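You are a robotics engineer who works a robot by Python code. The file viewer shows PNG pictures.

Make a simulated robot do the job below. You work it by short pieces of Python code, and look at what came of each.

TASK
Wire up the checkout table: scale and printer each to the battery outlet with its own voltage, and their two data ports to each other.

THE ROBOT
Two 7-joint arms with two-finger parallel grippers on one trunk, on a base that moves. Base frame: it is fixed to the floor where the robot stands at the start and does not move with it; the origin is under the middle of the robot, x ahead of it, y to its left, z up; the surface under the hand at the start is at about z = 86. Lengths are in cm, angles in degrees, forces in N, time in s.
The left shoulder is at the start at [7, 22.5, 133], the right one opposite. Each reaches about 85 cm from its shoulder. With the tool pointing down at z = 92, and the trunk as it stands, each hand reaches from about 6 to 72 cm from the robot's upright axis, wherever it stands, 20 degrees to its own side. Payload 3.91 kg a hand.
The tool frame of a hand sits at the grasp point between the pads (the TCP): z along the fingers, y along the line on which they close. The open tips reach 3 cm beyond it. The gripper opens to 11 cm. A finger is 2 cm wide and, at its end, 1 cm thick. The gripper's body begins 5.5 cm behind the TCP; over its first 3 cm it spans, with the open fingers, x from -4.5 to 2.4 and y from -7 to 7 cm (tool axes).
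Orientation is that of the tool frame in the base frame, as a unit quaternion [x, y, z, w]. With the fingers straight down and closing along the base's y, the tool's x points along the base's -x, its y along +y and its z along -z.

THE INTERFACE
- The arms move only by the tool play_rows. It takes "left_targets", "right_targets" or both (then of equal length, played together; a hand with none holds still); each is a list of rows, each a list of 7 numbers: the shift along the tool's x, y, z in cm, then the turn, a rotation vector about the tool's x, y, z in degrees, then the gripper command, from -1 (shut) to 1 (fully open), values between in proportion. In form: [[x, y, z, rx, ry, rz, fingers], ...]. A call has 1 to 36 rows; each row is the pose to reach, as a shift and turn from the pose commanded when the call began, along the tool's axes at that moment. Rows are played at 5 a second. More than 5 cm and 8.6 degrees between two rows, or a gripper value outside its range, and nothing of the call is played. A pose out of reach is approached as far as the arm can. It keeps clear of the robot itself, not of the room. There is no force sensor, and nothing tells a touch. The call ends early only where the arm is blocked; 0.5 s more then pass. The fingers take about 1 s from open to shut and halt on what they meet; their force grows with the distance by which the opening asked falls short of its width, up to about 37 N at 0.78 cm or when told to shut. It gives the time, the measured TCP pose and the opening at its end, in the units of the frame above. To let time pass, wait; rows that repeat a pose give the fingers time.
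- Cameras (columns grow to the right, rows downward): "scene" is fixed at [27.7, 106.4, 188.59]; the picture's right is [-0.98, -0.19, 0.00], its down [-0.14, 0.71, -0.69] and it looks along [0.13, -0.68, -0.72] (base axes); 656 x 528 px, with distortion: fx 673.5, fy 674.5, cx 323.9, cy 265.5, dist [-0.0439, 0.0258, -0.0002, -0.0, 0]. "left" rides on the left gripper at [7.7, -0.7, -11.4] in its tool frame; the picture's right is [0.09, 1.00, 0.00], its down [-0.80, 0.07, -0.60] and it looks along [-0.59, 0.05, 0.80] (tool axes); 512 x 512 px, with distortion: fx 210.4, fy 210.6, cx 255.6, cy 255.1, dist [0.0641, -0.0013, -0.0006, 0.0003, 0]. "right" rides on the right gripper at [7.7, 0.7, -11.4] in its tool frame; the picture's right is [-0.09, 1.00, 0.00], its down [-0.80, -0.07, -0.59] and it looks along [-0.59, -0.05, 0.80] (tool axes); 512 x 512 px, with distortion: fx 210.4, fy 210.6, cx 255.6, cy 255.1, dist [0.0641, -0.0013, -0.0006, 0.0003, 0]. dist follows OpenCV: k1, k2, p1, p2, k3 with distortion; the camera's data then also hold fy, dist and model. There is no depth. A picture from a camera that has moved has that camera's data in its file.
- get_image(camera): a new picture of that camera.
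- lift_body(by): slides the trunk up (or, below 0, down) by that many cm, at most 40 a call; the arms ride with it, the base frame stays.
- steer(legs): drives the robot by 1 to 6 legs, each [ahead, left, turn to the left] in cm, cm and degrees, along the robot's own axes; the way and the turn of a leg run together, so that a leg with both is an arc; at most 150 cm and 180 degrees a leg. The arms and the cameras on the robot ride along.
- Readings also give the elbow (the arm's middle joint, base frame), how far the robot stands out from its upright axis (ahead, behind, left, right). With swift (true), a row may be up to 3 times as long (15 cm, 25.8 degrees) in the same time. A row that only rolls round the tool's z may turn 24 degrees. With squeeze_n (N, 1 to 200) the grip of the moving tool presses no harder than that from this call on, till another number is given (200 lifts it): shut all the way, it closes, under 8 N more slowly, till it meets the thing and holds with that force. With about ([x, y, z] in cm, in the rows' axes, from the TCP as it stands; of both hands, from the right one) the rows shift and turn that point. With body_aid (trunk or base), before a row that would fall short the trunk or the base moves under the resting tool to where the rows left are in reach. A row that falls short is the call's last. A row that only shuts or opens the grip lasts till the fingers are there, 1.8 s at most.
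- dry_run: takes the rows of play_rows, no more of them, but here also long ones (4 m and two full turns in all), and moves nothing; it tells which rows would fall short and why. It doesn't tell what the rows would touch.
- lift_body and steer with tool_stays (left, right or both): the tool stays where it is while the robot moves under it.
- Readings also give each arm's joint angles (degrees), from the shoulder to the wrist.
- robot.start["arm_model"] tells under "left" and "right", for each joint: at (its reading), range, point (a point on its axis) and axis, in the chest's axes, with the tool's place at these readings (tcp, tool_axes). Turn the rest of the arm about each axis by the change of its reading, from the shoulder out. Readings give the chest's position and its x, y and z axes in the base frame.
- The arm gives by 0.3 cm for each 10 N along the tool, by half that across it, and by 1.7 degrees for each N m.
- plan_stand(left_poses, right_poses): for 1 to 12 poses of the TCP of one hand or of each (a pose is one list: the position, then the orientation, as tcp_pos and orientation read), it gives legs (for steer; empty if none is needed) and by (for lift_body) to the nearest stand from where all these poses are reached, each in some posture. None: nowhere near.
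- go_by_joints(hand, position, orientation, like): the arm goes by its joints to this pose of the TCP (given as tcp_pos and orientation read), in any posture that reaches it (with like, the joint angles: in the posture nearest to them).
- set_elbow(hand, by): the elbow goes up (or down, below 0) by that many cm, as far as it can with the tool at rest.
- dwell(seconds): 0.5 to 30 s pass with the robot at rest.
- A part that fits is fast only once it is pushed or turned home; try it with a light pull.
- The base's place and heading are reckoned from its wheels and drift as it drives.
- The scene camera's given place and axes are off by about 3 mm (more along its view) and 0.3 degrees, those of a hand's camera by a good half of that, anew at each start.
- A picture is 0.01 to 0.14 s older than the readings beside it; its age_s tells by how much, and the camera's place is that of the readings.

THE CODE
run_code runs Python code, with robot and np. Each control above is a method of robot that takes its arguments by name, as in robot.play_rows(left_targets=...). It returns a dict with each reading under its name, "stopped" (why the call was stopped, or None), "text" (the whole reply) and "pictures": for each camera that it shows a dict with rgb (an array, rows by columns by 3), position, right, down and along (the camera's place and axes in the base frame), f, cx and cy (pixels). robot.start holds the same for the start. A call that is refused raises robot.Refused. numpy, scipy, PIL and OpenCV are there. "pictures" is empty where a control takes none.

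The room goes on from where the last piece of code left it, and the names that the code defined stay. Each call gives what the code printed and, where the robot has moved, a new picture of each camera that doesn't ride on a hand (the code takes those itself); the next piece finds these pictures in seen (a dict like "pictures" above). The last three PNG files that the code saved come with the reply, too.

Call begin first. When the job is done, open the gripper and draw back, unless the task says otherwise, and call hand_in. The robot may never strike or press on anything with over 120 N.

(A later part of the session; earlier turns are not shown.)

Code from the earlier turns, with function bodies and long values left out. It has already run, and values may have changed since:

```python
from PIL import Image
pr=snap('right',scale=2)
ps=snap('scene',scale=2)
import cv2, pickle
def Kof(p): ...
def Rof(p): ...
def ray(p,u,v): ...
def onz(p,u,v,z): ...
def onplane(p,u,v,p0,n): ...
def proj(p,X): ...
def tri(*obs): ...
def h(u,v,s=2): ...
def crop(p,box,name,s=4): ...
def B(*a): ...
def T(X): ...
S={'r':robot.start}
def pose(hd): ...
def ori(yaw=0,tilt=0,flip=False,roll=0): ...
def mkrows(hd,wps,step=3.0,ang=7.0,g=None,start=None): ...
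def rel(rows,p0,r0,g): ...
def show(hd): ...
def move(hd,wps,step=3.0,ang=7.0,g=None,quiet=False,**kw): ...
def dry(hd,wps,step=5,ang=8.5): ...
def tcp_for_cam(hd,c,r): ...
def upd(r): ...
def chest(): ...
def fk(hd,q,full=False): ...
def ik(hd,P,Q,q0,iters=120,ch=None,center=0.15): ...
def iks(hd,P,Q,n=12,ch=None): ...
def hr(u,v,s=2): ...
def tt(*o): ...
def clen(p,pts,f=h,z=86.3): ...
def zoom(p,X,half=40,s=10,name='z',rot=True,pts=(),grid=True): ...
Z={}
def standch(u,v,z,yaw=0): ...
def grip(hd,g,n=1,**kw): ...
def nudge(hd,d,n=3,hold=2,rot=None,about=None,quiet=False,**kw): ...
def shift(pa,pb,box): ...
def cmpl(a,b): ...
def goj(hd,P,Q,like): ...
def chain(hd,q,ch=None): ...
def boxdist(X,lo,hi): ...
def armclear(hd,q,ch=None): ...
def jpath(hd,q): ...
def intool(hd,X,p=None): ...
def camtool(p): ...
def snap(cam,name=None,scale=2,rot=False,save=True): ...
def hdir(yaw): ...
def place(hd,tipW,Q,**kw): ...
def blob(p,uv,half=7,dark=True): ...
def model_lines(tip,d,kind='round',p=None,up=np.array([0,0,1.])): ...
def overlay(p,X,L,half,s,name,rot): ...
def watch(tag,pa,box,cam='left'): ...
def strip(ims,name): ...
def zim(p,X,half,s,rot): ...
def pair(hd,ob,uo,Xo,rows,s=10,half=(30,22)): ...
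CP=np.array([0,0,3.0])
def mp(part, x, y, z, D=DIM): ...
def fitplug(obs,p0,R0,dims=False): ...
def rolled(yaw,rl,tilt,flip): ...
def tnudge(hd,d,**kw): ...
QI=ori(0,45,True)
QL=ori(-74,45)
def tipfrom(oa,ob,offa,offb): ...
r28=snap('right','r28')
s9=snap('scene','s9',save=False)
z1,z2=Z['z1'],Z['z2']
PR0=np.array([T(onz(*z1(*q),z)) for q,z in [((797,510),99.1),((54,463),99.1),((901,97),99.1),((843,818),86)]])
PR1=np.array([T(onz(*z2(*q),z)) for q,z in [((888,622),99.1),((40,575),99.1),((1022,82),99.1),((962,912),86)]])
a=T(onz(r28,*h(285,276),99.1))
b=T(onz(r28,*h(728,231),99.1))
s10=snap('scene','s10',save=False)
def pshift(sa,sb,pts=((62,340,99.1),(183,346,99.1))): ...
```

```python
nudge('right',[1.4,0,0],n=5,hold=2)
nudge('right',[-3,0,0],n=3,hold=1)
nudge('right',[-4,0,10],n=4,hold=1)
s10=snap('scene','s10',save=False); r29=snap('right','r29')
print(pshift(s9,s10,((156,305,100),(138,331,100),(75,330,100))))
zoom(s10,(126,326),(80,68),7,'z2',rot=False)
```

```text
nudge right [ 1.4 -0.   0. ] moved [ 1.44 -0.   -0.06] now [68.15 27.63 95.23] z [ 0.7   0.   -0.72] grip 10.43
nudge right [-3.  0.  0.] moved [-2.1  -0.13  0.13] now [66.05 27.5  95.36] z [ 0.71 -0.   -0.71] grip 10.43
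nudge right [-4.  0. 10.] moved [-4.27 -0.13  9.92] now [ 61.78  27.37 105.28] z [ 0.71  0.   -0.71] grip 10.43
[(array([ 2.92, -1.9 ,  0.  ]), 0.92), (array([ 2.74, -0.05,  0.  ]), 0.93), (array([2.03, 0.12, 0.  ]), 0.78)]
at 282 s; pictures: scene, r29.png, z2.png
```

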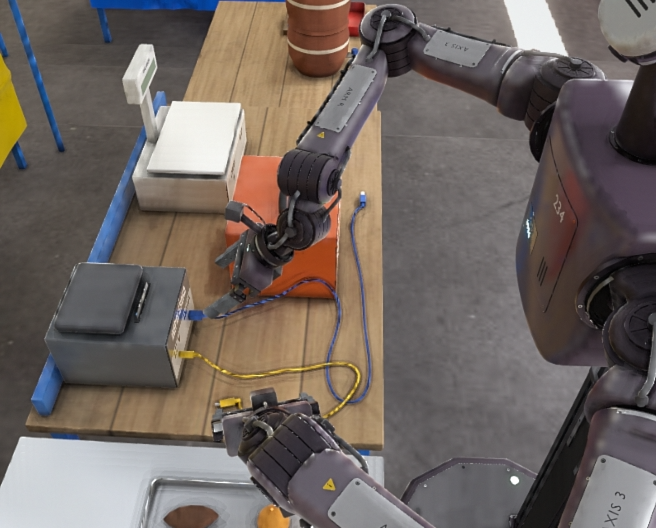

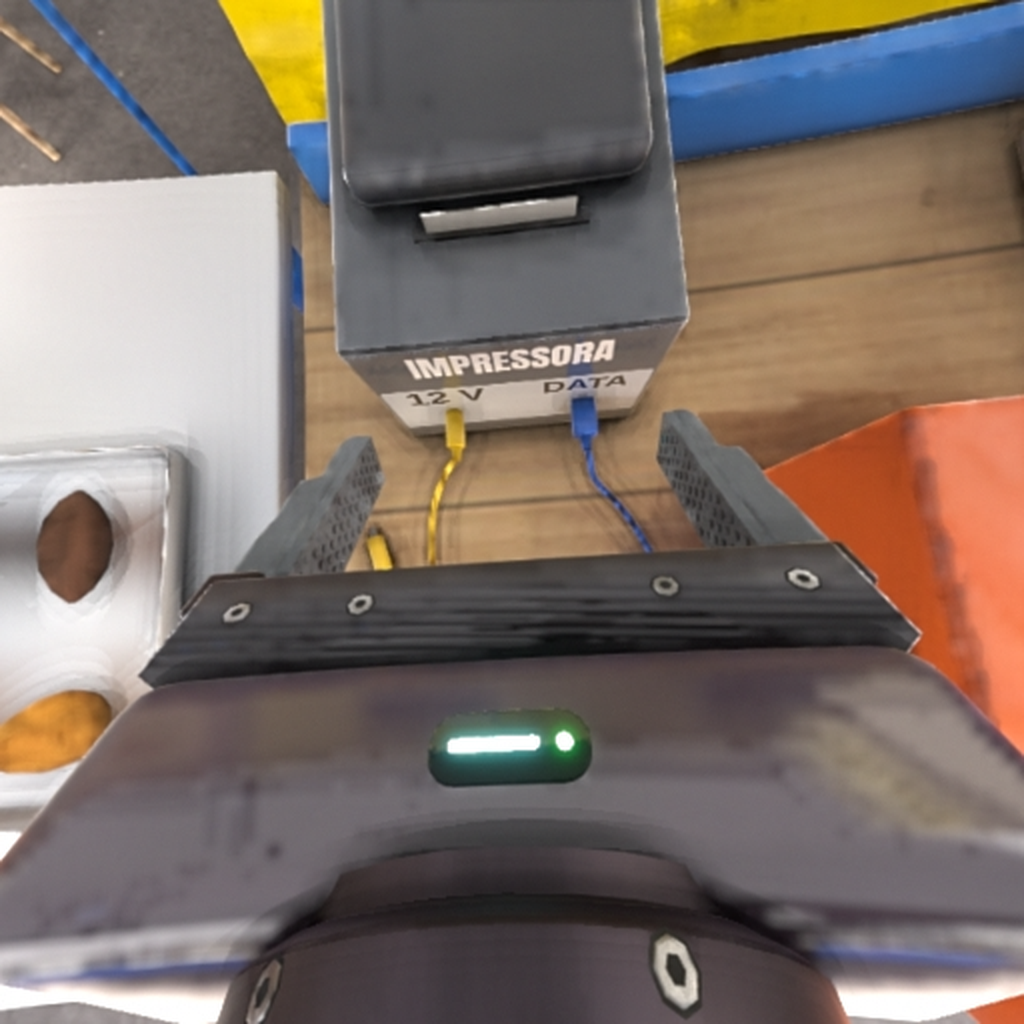

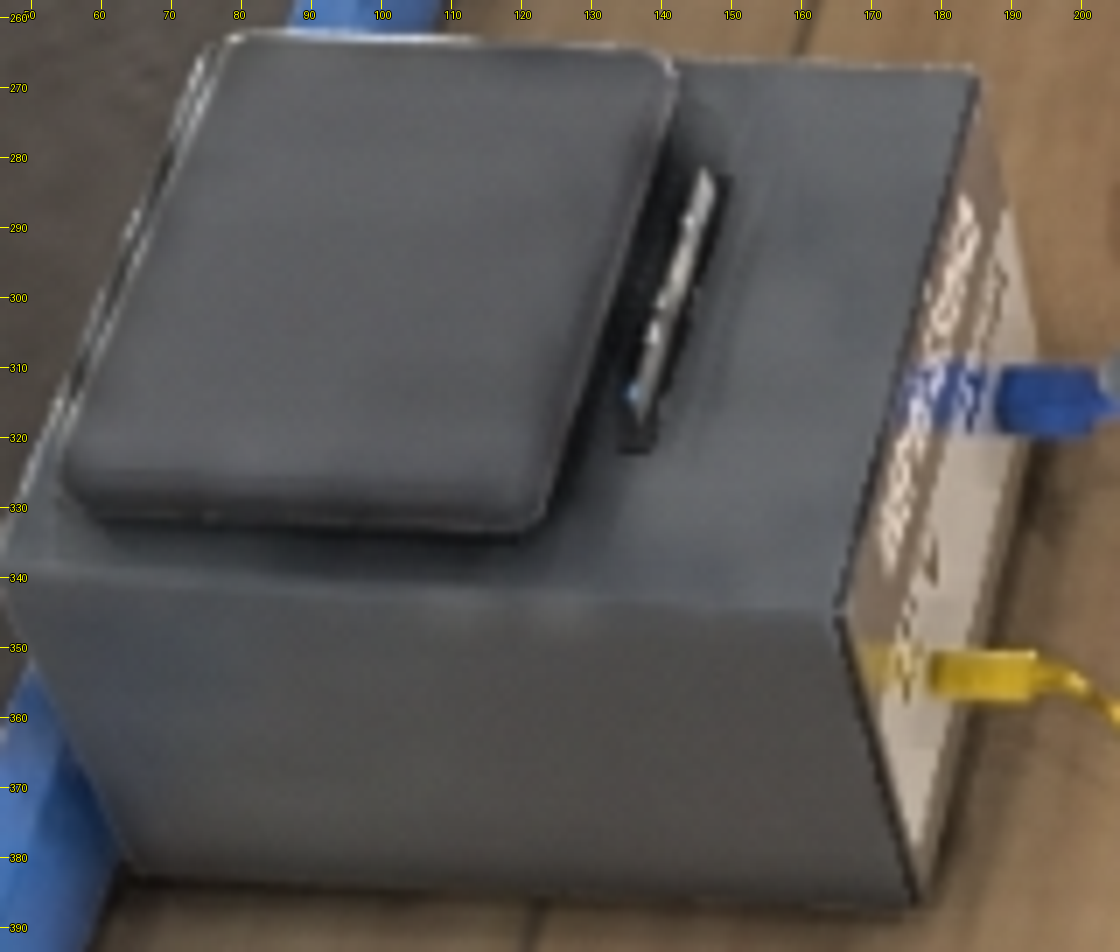

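```python
move('right',[(B(48,18,120),ori(0,20,True))],quiet=True); show('right')
move('left',[(B(52,60,120),ori(-90,10))],quiet=True); show('left')
r=upd(robot.steer(legs=[[0,-37,-1.0],[17,0,0]])); print(r['stopped'],S['r']['robot x, y, heading'],T(chest()[0]))
show('left');show('right')
QV=ori(-90,0)
dry('left',[(B(80,38,112),QV),(B(81.2,38.5,97),QV),(B(81.2,12,97),QV)])
```

```text
right T [ 48.16  18.   120.09] z [ 0.34 -0.   -0.94] x [ 0.94 -0.    0.34] grip 10.43 J [131.4, 57.3, -115.5, 128.5, -77.6, 4.3, -20.0] elbow [ 24.97  -7.13 146.53]
left T [ 51.87  59.84 120.01] z [ 0.01 -0.17 -0.99] x [-0.    0.99 -0.17] grip 10.94 J [115.0, 48.1, -102.9, 101.2, -84.3, 23.0, 53.0] elbow [ 29.34  83.37 144.2 ]
None [20.73, 4.68, 7.7] [ 22.14   1.81 135.34]
left T [ 70.1   21.42 119.82] z [-0.01 -0.17 -0.99] x [ 0.01  0.99 -0.17] grip 10.94 J [115.1, 48.2, -102.7, 101.7, -84.5, 23.2, 53.3] elbow [ 47.68  45.44 144.09]
right T [ 65.62 -20.22 120.05] z [ 0.34 -0.01 -0.94] x [ 0.94 -0.02  0.34] grip 10.43 J [132.7, 57.5, -116.3, 129.3, -77.4, 4.7, -19.5] elbow [ 41.67 -45.25 146.85]
every row is in reach
at 291 s; pictures: scene
```

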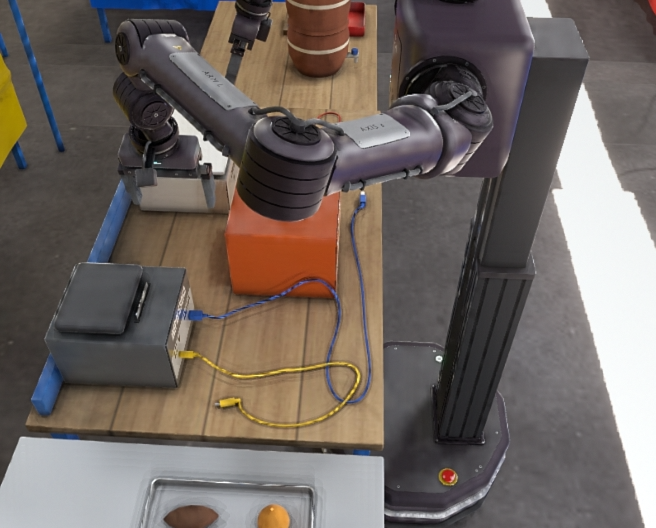

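```python
move('left',[(B(80,34,115),QV),(B(81,39,106),QV)])
l37=snap('left','l37',rot=True)
```

```text
left T [ 80.65  38.98 106.25] z [ 0. -0. -1.] x [ 0.  1. -0.] grip 10.94 J [105.9, 37.6, -130.8, 62.1, -67.4, 25.1, 25.1] elbow [ 52.31  41.47 141.04]
  err [-0.35 -0.02  0.25] 0.16
at 294 s; pictures: scene, l37.png
```

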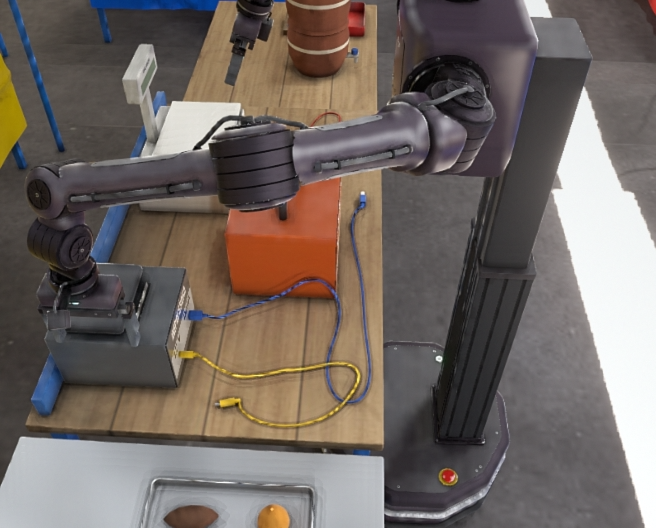

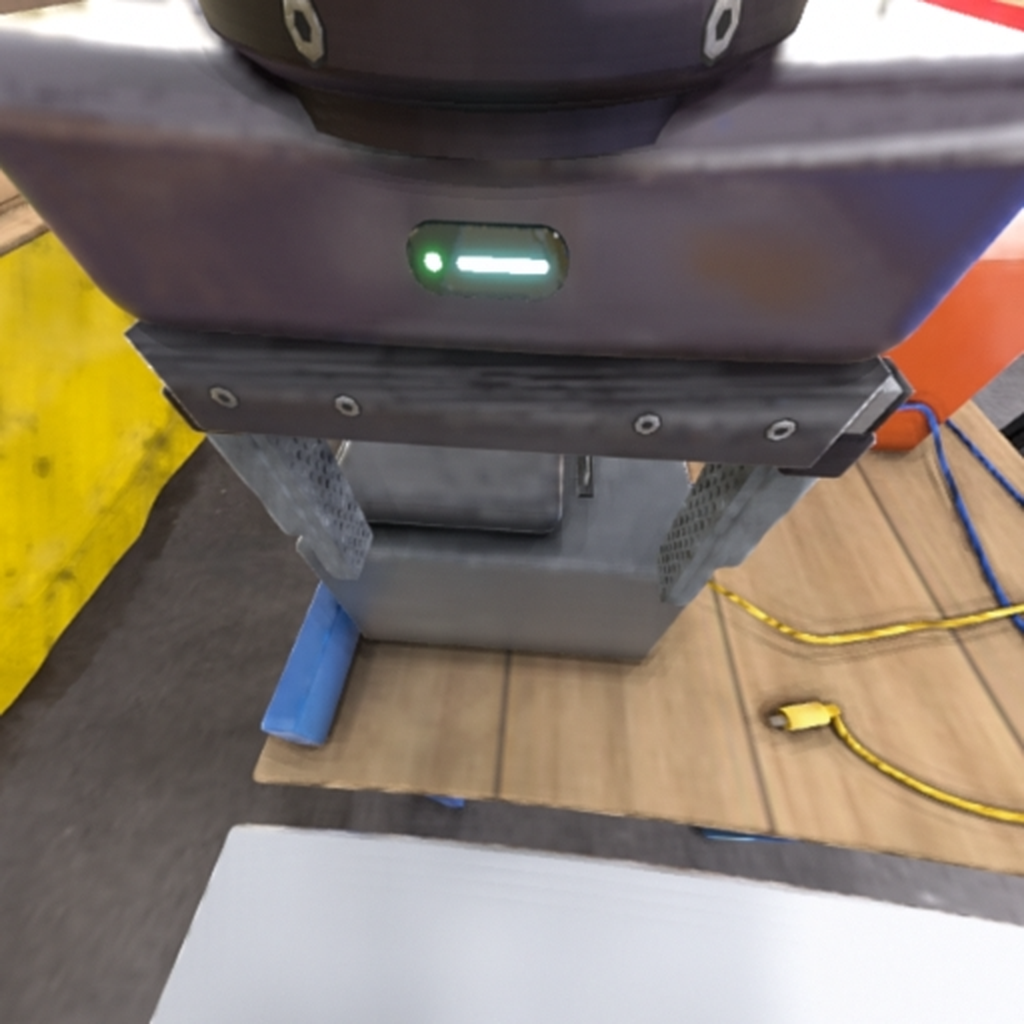

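```python
a=T(onz(l37,*hr(366,641),86.1)); b=T(onz(l37,*hr(644,661),86.1)); c=T(onz(l37,*hr(359,640),86.1)); d=T(onz(l37,*hr(324,746),86.1)); print(a,b,'rail',c,d)
uc=(a[0]+b[0])/2; vf=(a[1]+b[1])/2
move('left',[(B(uc,vf+2.2,97.2),QV)],step=1.5)
VSTART=vf+1.0
nudge('left',[0,-14,0],n=28)
l38=snap('left','l38',rot=True)
```

```text
[92.02 36.27 86.1 ] [71.4  35.97 86.1 ] rail [92.56 36.23 86.1 ] [92.62 43.09 86.1 ]
left T [81.84 38.44 96.96] z [ 0. -0. -1.] x [ 0.  1. -0.] grip 10.94 J [90.4, 32.9, -123.4, 49.3, -63.5, 21.0, 21.3] elbow [ 53.92  39.36 134.27]
  err [ 0.12  0.12 -0.24] 0.16
nudge left [  0. -14.   0.] moved [  0.14 -13.11   0.03] now [81.97 25.32 96.99] z [-0.  0. -1.] grip 10.94
at 302 s; pictures: scene, l38.png
```

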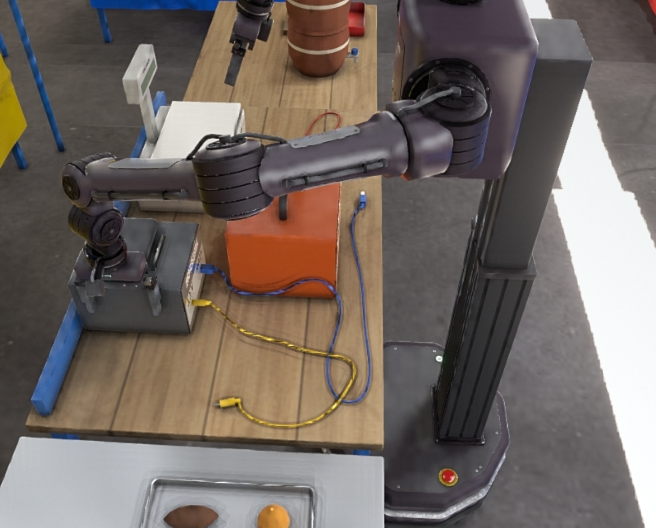

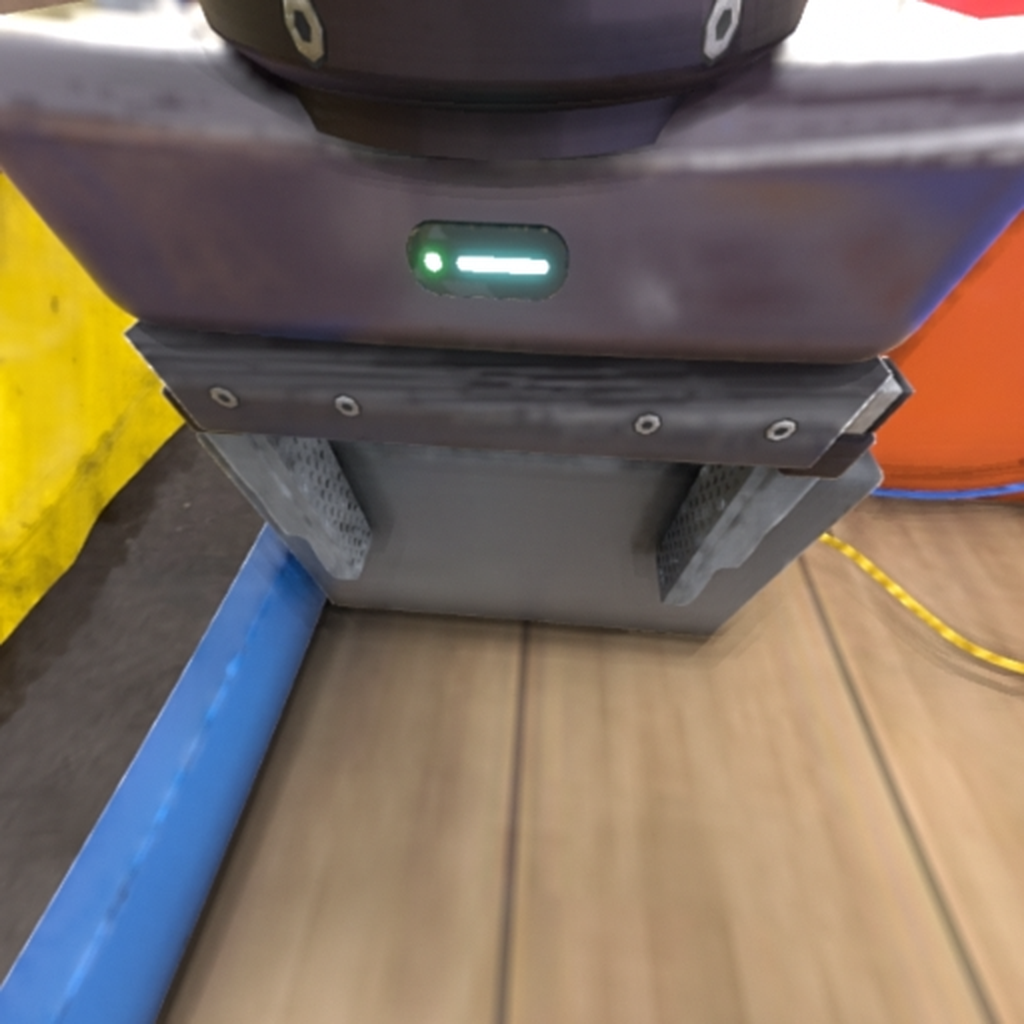

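```python
nudge('left',[-0.3,-6.5,0],n=16)
s11=snap('scene','s11',save=False); zoom(s11,(240,275),(70,60),7,'z1',rot=False)
```

```text
nudge left [-0.3 -6.5  0. ] moved [-0.25 -6.38  0.11] now [81.72 18.94 97.1 ] z [-0.  0. -1.] grip 10.94
at 306 s; pictures: scene, z1.png
```

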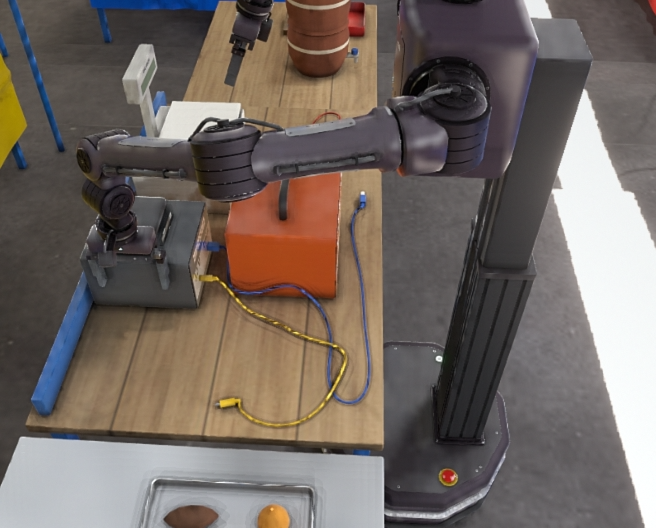

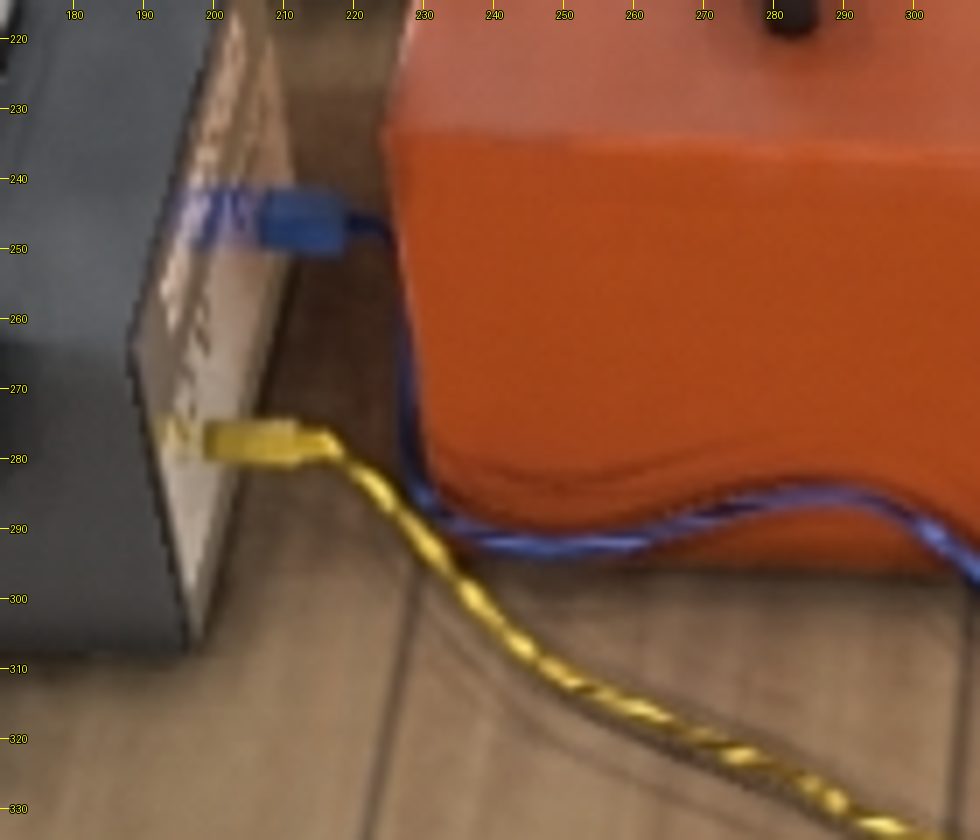

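```python
nudge('left',[-0.2,-6.2,0],n=16)
nudge('left',[0,2.2,0],n=2,hold=0)
nudge('left',[0,0,12],n=5,hold=0)
move('left',[(B(70,2,116),ori(-90,0))])
l39=snap('left','l39',rot=True)
move('left',[(B(62,42,122),ori(-70,10))],quiet=True)
s12=snap('scene','s12',save=False); zoom(s12,(160,232),(80,62),7,'z1',rot=False)
```

```text
nudge left [-0.2 -6.2  0. ] moved [-0.18 -6.42  0.04] now [81.54 12.52 97.14] z [ 0.  0. -1.] grip 10.94
nudge left [-0.   2.2  0. ] moved [-0.14  1.24 -0.04] now [81.41 13.76 97.1 ] z [ 0.  0. -1.] grip 10.94
nudge left [ 0.  0. 12.] moved [ 0.23 -0.03 12.13] now [ 81.63  13.72 109.23] z [ 0.  0. -1.] grip 10.94
left T [ 69.82   2.11 116.  ] z [ 0.  0. -1.] x [0. 1. 0.] grip 10.94 J [118.6, 8.5, -114.0, 89.1, -71.0, 28.2, 79.4] elbow [ 54.91  26.85 148.95]
  err [-0.18  0.11  0.  ] 0.23
at 318 s; pictures: scene, l39.png, z1.png
```

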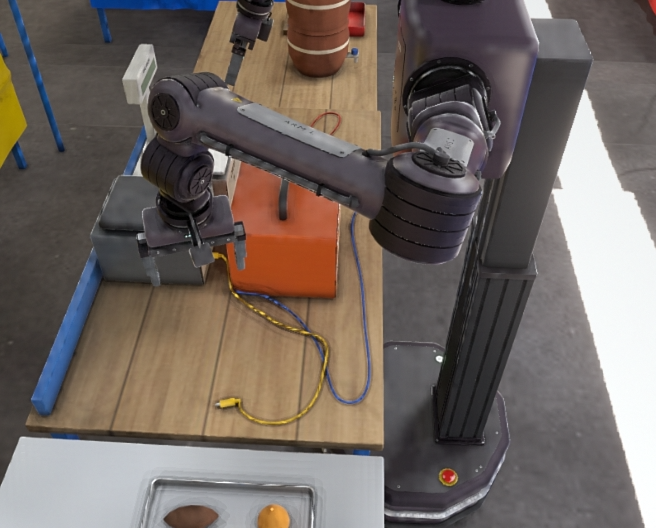

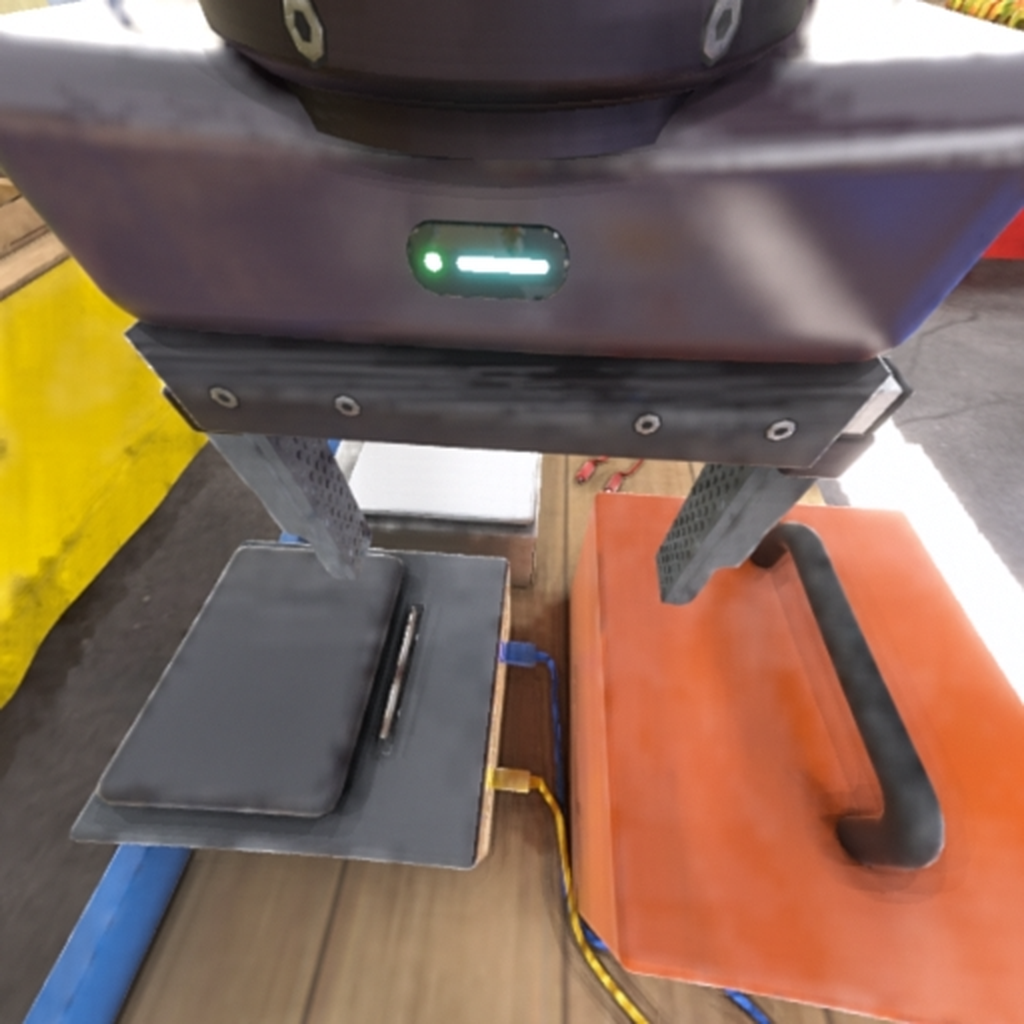

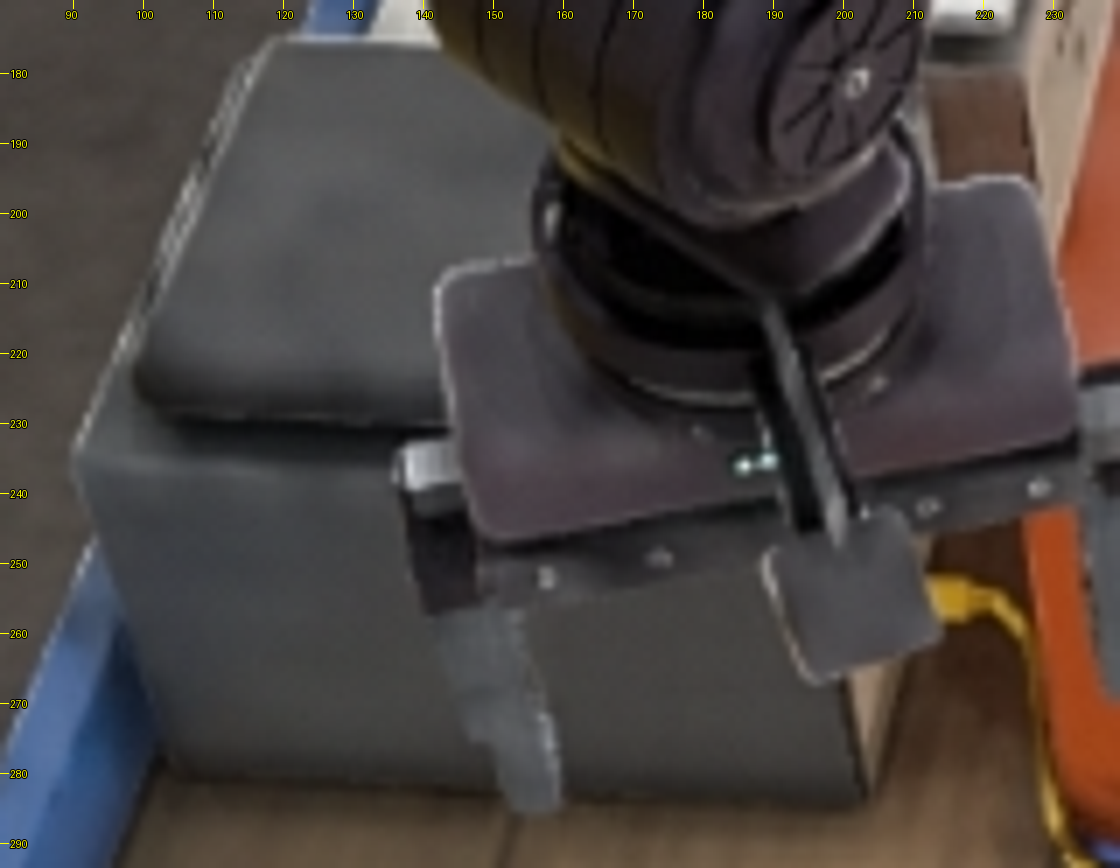

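```python
z1=Z['z1']; print(T(onz(*z1(75,458),99.1))-PR0[1], T(onz(*z1(868,800),86))-PR0[3])
move('left',[(B(60,28,120),ori(-90,10))],quiet=True)
move('right',[(B(64,-18,120),ori(0,20,True))],quiet=True)
r=upd(robot.steer(legs=[[-21,0,0],[0,-28,0]])); print(r['stopped'],S['r']['robot x, y, heading'],T(chest()[0]))
show('left');show('right')
r30=snap('right','r30')
```

```text
[ 3.36 -0.02  0.  ] [ 3.49 -0.52 -0.  ]
None [3.16, -26.03, 7.5] [  0.14 -26.38 135.29]
left T [ 38.8   -0.16 120.03] z [ 0.   -0.17 -0.99] x [ 0.    0.99 -0.17] grip 10.94 J [147.3, 64.9, -133.6, 124.0, -77.9, 29.1, 54.8] elbow [ 15.37  23.08 146.13]
right T [ 42.67 -46.2  120.  ] z [ 0.34  0.   -0.94] x [0.94 0.   0.34] grip 10.43 J [134.6, 53.7, -117.3, 131.7, -75.2, 6.0, -14.7] elbow [ 20.96 -72.19 148.  ]
at 324 s; pictures: scene, r30.png
```

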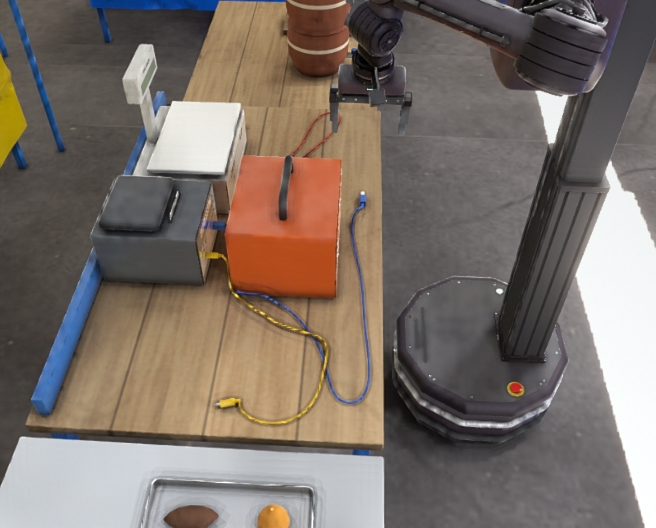

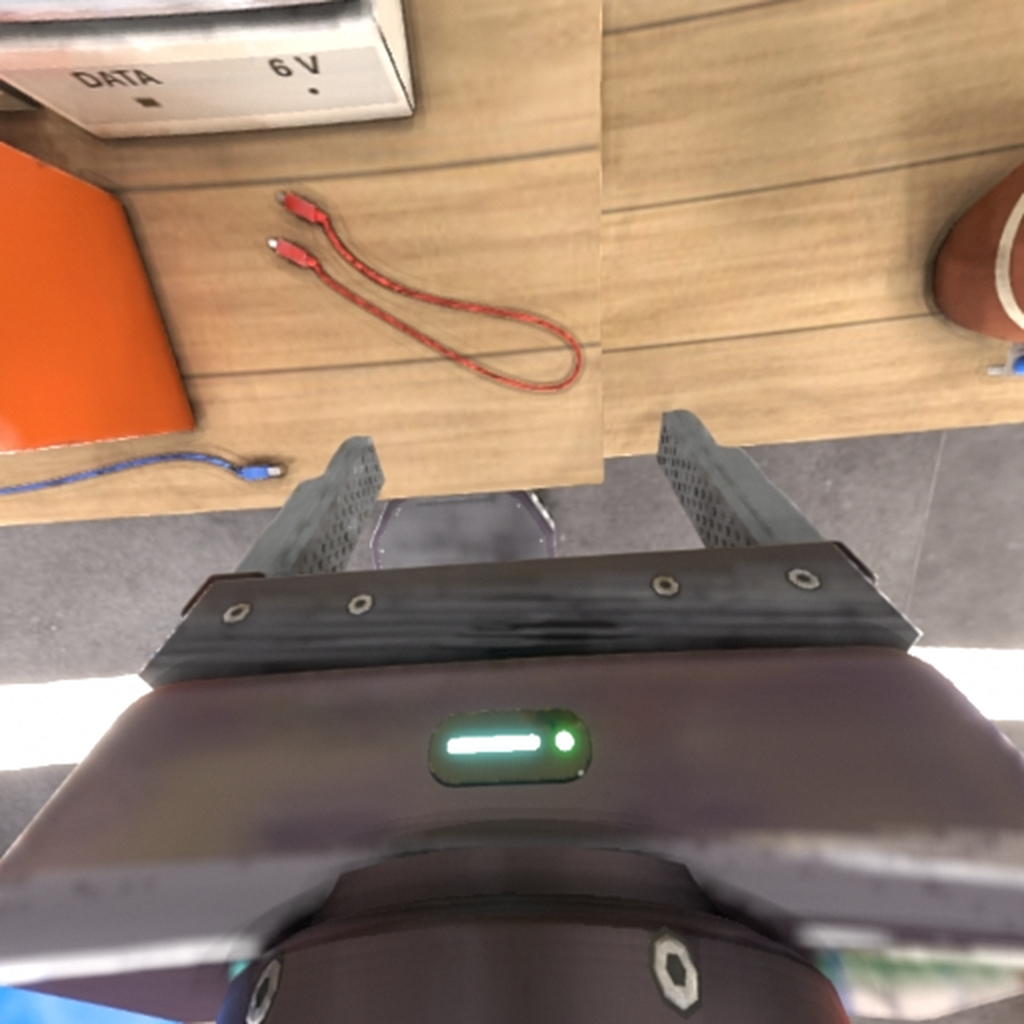

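```python
print('tap',tt((ps,354,52),(pr,*h(33,427)),(r30,*h(1019,368))))
print('filter edge',T(onz(r30,*h(935,275),86)),T(onz(pr,*h(172,490),86)),T(onz(ps,318,76,86)))
print('DATA',T(onplane(r30,*h(148,102),B(68.4,0,0),B(1,0,0))),'6V',T(onplane(r30,*h(314,91),B(68.4,0,0),B(1,0,0))),T(onz(r30,*h(102,138),86.1)),T(onz(r30,*h(414,116),86.1)))
print('bat corner',T(onz(r30,*h(195,430),86.1)),'blue tip',T(onz(r30,*h(276,471),87)),'body',T(onz(r30,*h(255,473),87)))
q=S['r']['right_joint angles']
for C,Q in [(B(38.5,-19,94),ori(-90,0,True)),(B(38.5,-19,86.8),ori(-90,0,True)),(B(44,-22,98),ori(-45,0,True,roll=20)),(B(54,-24,100),ori(0,0,True,roll=50)),(B(56,-24,100),ori(0,0,True,roll=90))]:
    P=C-Q.apply(CP); q,e,m=ik('right',P,Q,q); print('  R',T(P),q.round(0),round(e,2),round(m),chain('right',q)[3:6].round(0).tolist())
Q=ori(72,35); P=tcp_for_cam('right',B(57,-48,101),Q); q,e,m=ik('right',P,Q,[70,30,-90,80,-40,7,50]); print('  Robs',T(P),q.round(0),round(e,2),round(m),chain('right',q)[3:6].round(0).tolist())
q=[80,40,-110,100,-30,-50,-30]
for P in (B(51,-24,102),B(63,-18.8,92.4),B(63,-31.7,92.6)):
    q,e,m=ik('left',P,ori(0,45,True),q); print('  L',T(P),q.round(0),round(e,2),round(m),chain('left',q)[3:6].round(0).tolist(),armclear('left',q))
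```

```text
tap (array([  41.95, -104.76,   75.48]), array([0.96, 0.65, 0.39]))
filter edge [ 51.54 -85.05  86.  ] [ 51.01 -82.14  86.  ] [ 52.83 -71.54  86.  ]
DATA [ 68.4  -19.19  91.05] 6V [ 68.4  -32.06  90.97] [ 68.84 -11.02  86.1 ] [ 68.74 -38.71  86.1 ]
bat corner [ 43.71 -10.4   86.1 ] blue tip [ 38.76 -18.46  87.  ] body [ 38.7  -16.11  87.  ]
  R [ 38.5 -19.   97. ] [  89.   -3. -111.   87.  -69.   -0.   90.] 0.0 15 [[36.0, -46.0, 134.0], [39.0, -19.0, 124.0], [39.0, -19.0, 116.0]]
  R [ 38.5 -19.   89.8] [  73.   -2. -107.   76.  -70.  -13.   79.] 0.0 14 [[35.0, -46.0, 126.0], [40.0, -19.0, 116.0], [39.0, -19.0, 109.0]]
  R [ 43.27 -22.73 100.82] [  83.   20. -101.  104.  -62.  -21.   34.] 0.0 22 [[35.0, -57.0, 131.0], [40.0, -30.0, 126.0], [39.0, -27.0, 119.0]]
  R [ 54.   -26.3  101.93] [ 67.  33. -82.  77. -47.  21. -47.] 0.0 37 [[31.0, -63.0, 125.0], [52.0, -45.0, 120.0], [54.0, -41.0, 114.0]]
  R [ 56. -27. 100.] [ 51.  24. -74.  50. -32.  62. -61.] 0.0 47 [[29.0, -59.0, 118.0], [53.0, -50.0, 106.0], [56.0, -46.0, 100.0]]
  Robs [ 61.64 -36.    96.08] [ 67.  30. -82.  61. -52.  10.  45.] 0.0 32 [[32.0, -62.0, 125.0], [56.0, -49.0, 118.0], [58.0, -46.0, 112.0]]
  L [ 51. -24. 102.] [ 49.  27. -71. 105. -53. -75. -55.] 0.0 31 [[28.0, 8.0, 118.0], [39.0, -18.0, 120.0], [38.0, -24.0, 115.0]] 15.9
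  L [ 63.  -18.8  92.4] [ 52.  26. -82.  77. -17. -51. -84.] 0.0 49 [[29.0, 8.0, 119.0], [47.0, -13.0, 110.0], [50.0, -19.0, 106.0]] 6.8
  L [ 63.  -31.7  92.6] [ 53.   5. -83.  60. -16. -56. -84.] 0.0 28 [[31.0, -3.0, 118.0], [47.0, -26.0, 109.0], [50.0, -32.0, 106.0]] 11.9
at 324 s; pictures: none, as the robot has not moved
```

```python
move('left',[(B(44,6,122),ori(-90,10))],quiet=True)
QT=ori(-90,0,True)
wp=[(B(40,-30,108),ori(-45,8,True)),(B(38.7,-19,92.5),QT)]
d=dry('right',wp)
if 'every row' in d['text']: move('right',wp,g=-0.55)
r31=snap('right','r31'); zoom(r31,(256,222),(40,35),11,'z1',rot=False)
```

```text
every row is in reach
right T [ 38.8  -19.01  92.51] z [-0. -0. -1.] x [-0. -1.  0.] grip 2.44 J [85.3, -4.4, -116.4, 83.4, -63.7, -2.0, 88.6] elbow [ 36.34 -44.57 132.06]
  err [ 0.1  -0.01  0.01] 0.31
at 329 s; pictures: scene, r31.png, z1.png
```

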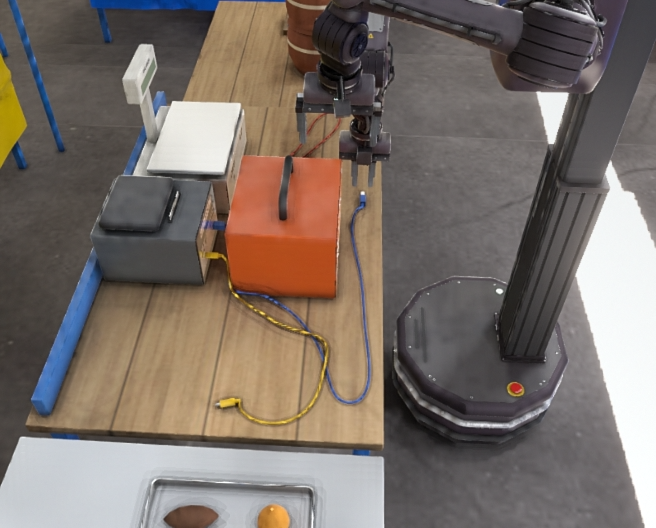

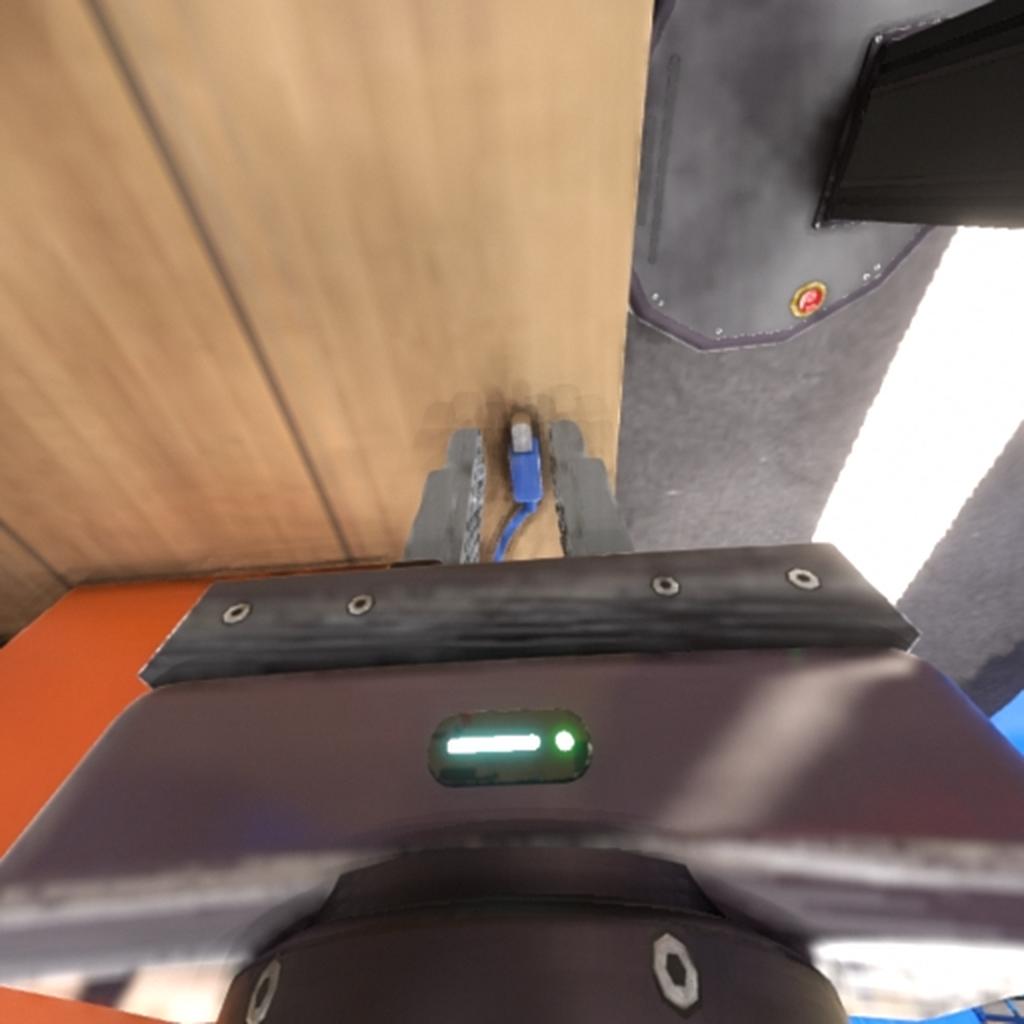

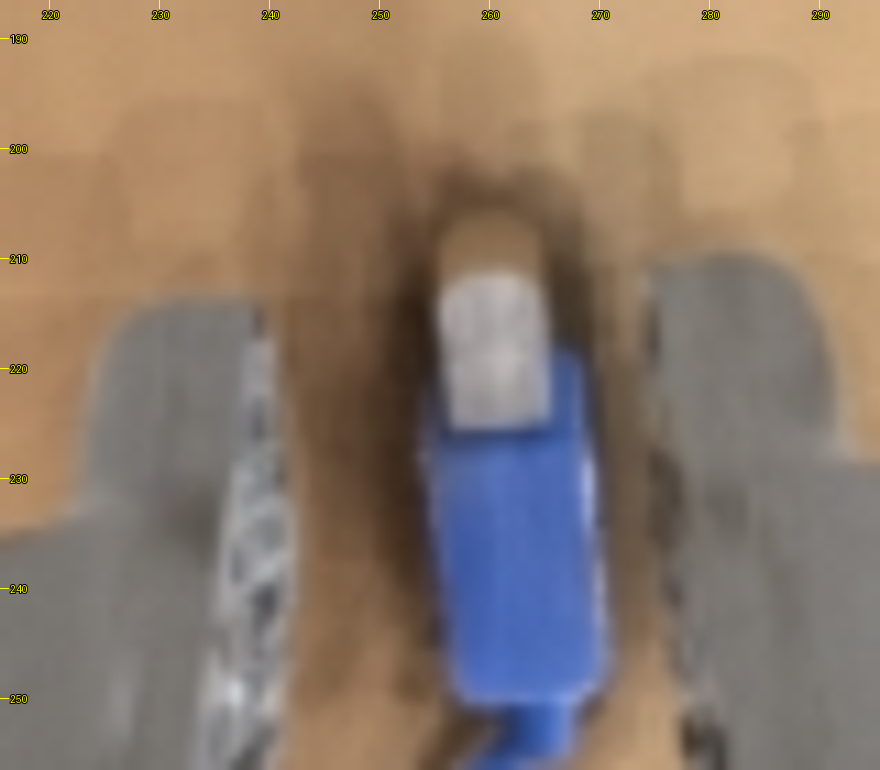

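```python
z1=Z['z1']; Pt,Qt=r31['tcp']
sh=onz(*z1(500,430),87.5); en=onz(*z1(492,274),87.5); print(T(sh),T(en),Qt.inv().apply(sh-Pt))
a=Qt.inv().apply(sh-Pt)
tnudge('right',[a[0]+1.25,a[1]+0.0,a[2]-3+0.9],n=4,hold=2)
rows=[]
a=snap('right','a',save=False); rows.append(zim(a,(256,228),(32,28),8,False))
grip('right',-1,3,squeeze_n=25)
a=snap('right','a',save=False); rows.append(zim(a,(256,228),(32,28),8,False))
nudge('right',[1,-1,5],n=4)
a=snap('right','a',save=False); rows.append(zim(a,(256,228),(32,28),8,False))
Image.fromarray(np.hstack(rows)).save('z1.png')
```

```text
[ 38.42 -17.76  87.5 ] [ 38.38 -19.1   87.5 ] [-1.27  0.35  5.01]
nudge right [-0.35  0.02 -2.91] moved [-0.38 -0.08 -2.78] now [ 38.42 -19.09  89.73] z [-0.  0. -1.] grip 2.44
grip right 0.72 None
nudge right [ 1. -1.  5.] moved [ 1.08 -1.05  5.03] now [ 39.47 -20.14  94.8 ] z [ 0. -0. -1.] grip 0.72
at 334 s; pictures: scene, z1.png
```

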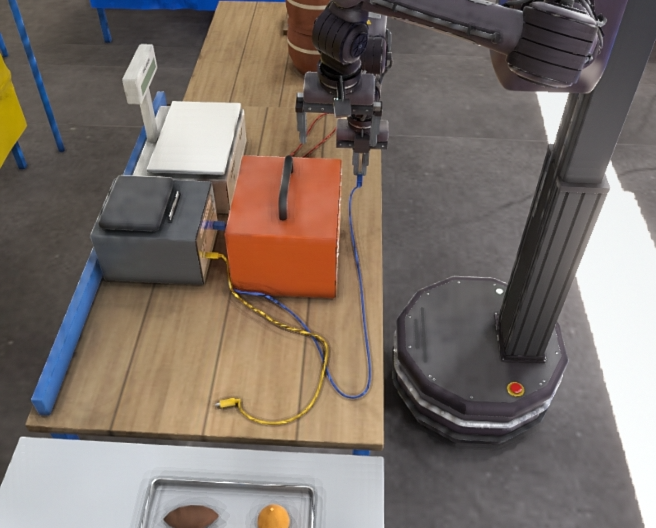

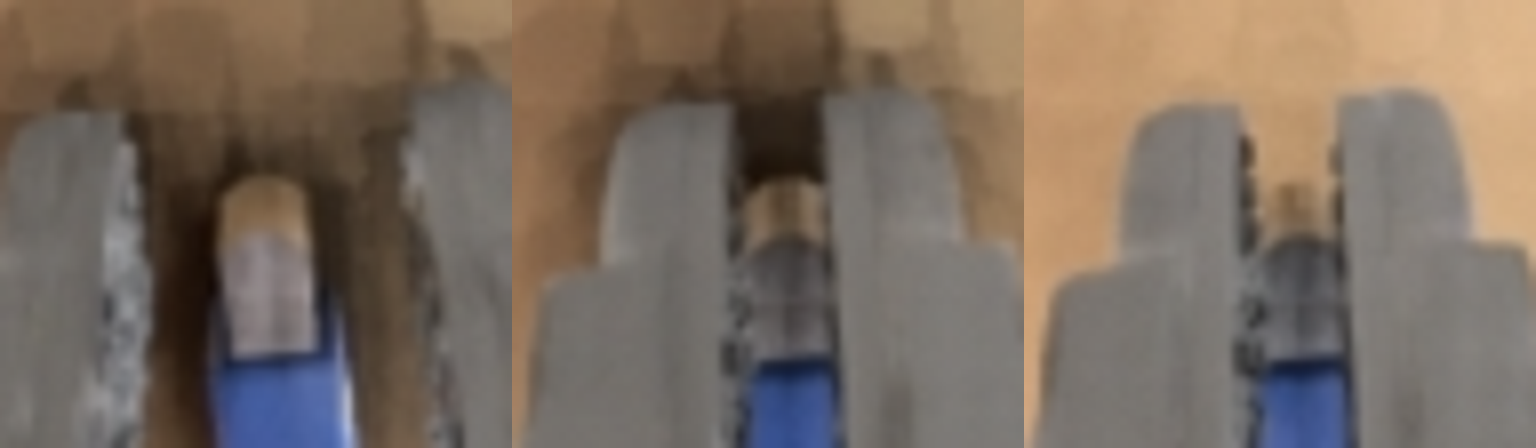

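```python
def tipwp(C,Q): return (B(*C)-Q.apply(CP),Q)
Q2=ori(0,0,True,roll=90)
wp=[tipwp((41,-28,90.5),ori(-85,0,True)),tipwp((47,-33,91.5),ori(-55,0,True))]
move('right',wp,step=1.2,ang=5)
wp=[tipwp((53,-30,95),ori(-20,0,True,roll=35)),tipwp((57,-25,97.5),Q2)]
d=dry('right',wp)
if 'every row' in d['text']: move('right',wp,step=1.2,ang=5)
QI=ori(0,45,True)
wp=[(B(44,-12,118),ori(-135,15)),(B(46,-24,110),ori(0,35,True)),(B(47.5,-24.7,102.5),QI)]
dry('left',wp)
```

```text
right T [ 46.9  -33.04  94.55] z [ 0.  0. -1.] x [ 0.57 -0.82 -0.  ] grip 0.72 J [93.5, 14.9, -124.9, 88.2, -55.8, 4.1, 38.7] elbow [ 35.86 -54.56 136.84]
  err [-0.1  -0.04  0.05] 0.23
every row is in reach
right T [ 57.12 -27.92  97.23] z [ 0.  1. -0.] x [ 1. -0.  0.] grip 0.72 J [52.5, 19.2, -96.8, 38.2, 19.1, 70.2, -22.0] elbow [ 29.65 -56.97 118.24]
  err [ 0.12  0.08 -0.27] 0.18
every row is in reach
at 343 s; pictures: scene
```

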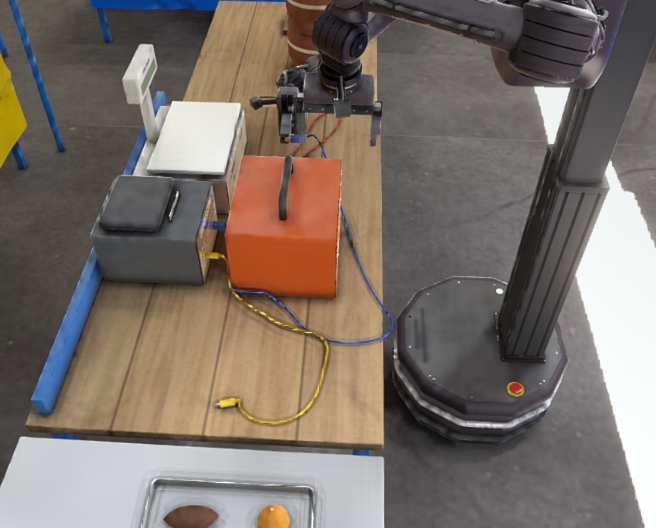

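```python
move('left',wp,g=-0.4)
print(armclear('left',S['r']['left_joint angles']))
l40=snap('left','l40'); r32=snap('right','r32',save=False)
```

```text
left T [ 47.34 -24.92 102.65] z [ 0.71 -0.01 -0.71] x [ 0.71 -0.    0.71] grip 3.36 J [107.8, -3.1, -133.0, 110.4, -59.3, -39.7, 23.2] elbow [ 35.69  -6.71 144.15]
  err [-0.16 -0.22  0.15] 0.45
17.8
at 348 s; pictures: scene, l40.png
```

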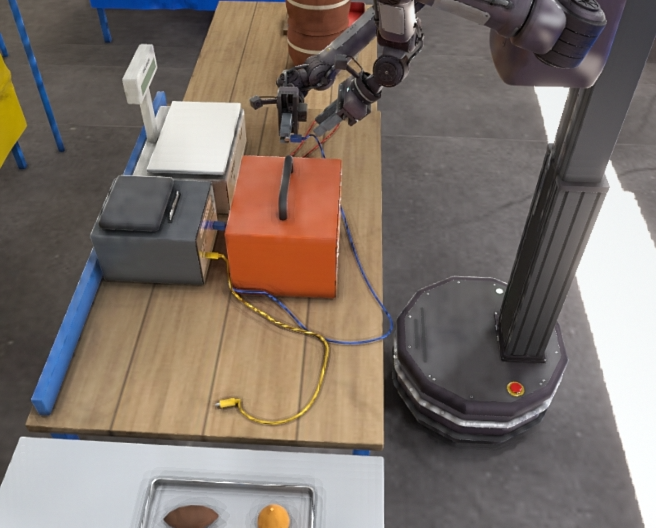

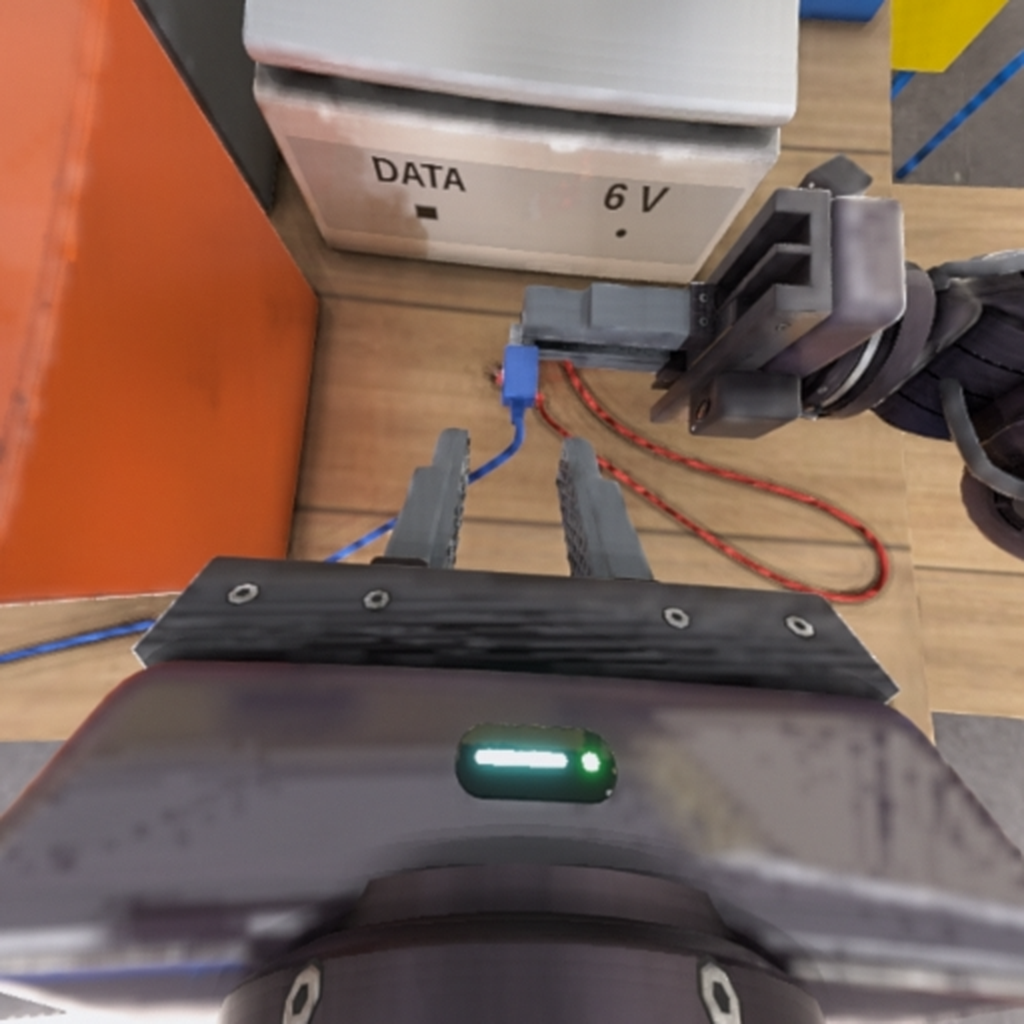

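```python
zax=r32['tcp'][0][2]
f=onz(l40,*h(521,346),zax+0.59); b=onz(l40,*h(519,403),zax+0.59); print(T(f),T(b),'right says',T(r32['tcp'][0]+r32['tcp'][1].apply([-1.25,0,2.7])))
SH=f.copy(); SH[2]=zax
G=SH+B(-3.2,0,1.93)
move('left',[(G+B(-1.2,0,1.2),QI)],step=1.2)
l41=snap('left','l41',save=False); zoom(l41,(257,215),(45,40),10,'z1',rot=False)
```

```text
[ 55.34 -25.15  97.78] [ 52.6  -25.22  97.78] right says [ 55.86 -25.39  97.19]
left T [ 51.02 -25.03 100.25] z [ 0.71 -0.   -0.71] x [0.71 0.   0.71] grip 3.36 J [100.5, 1.7, -131.4, 101.9, -54.8, -42.1, 9.8] elbow [ 36.27  -4.29 140.3 ]
  err [ 0.08  0.12 -0.07] 0.12
at 350 s; pictures: scene, z1.png
```

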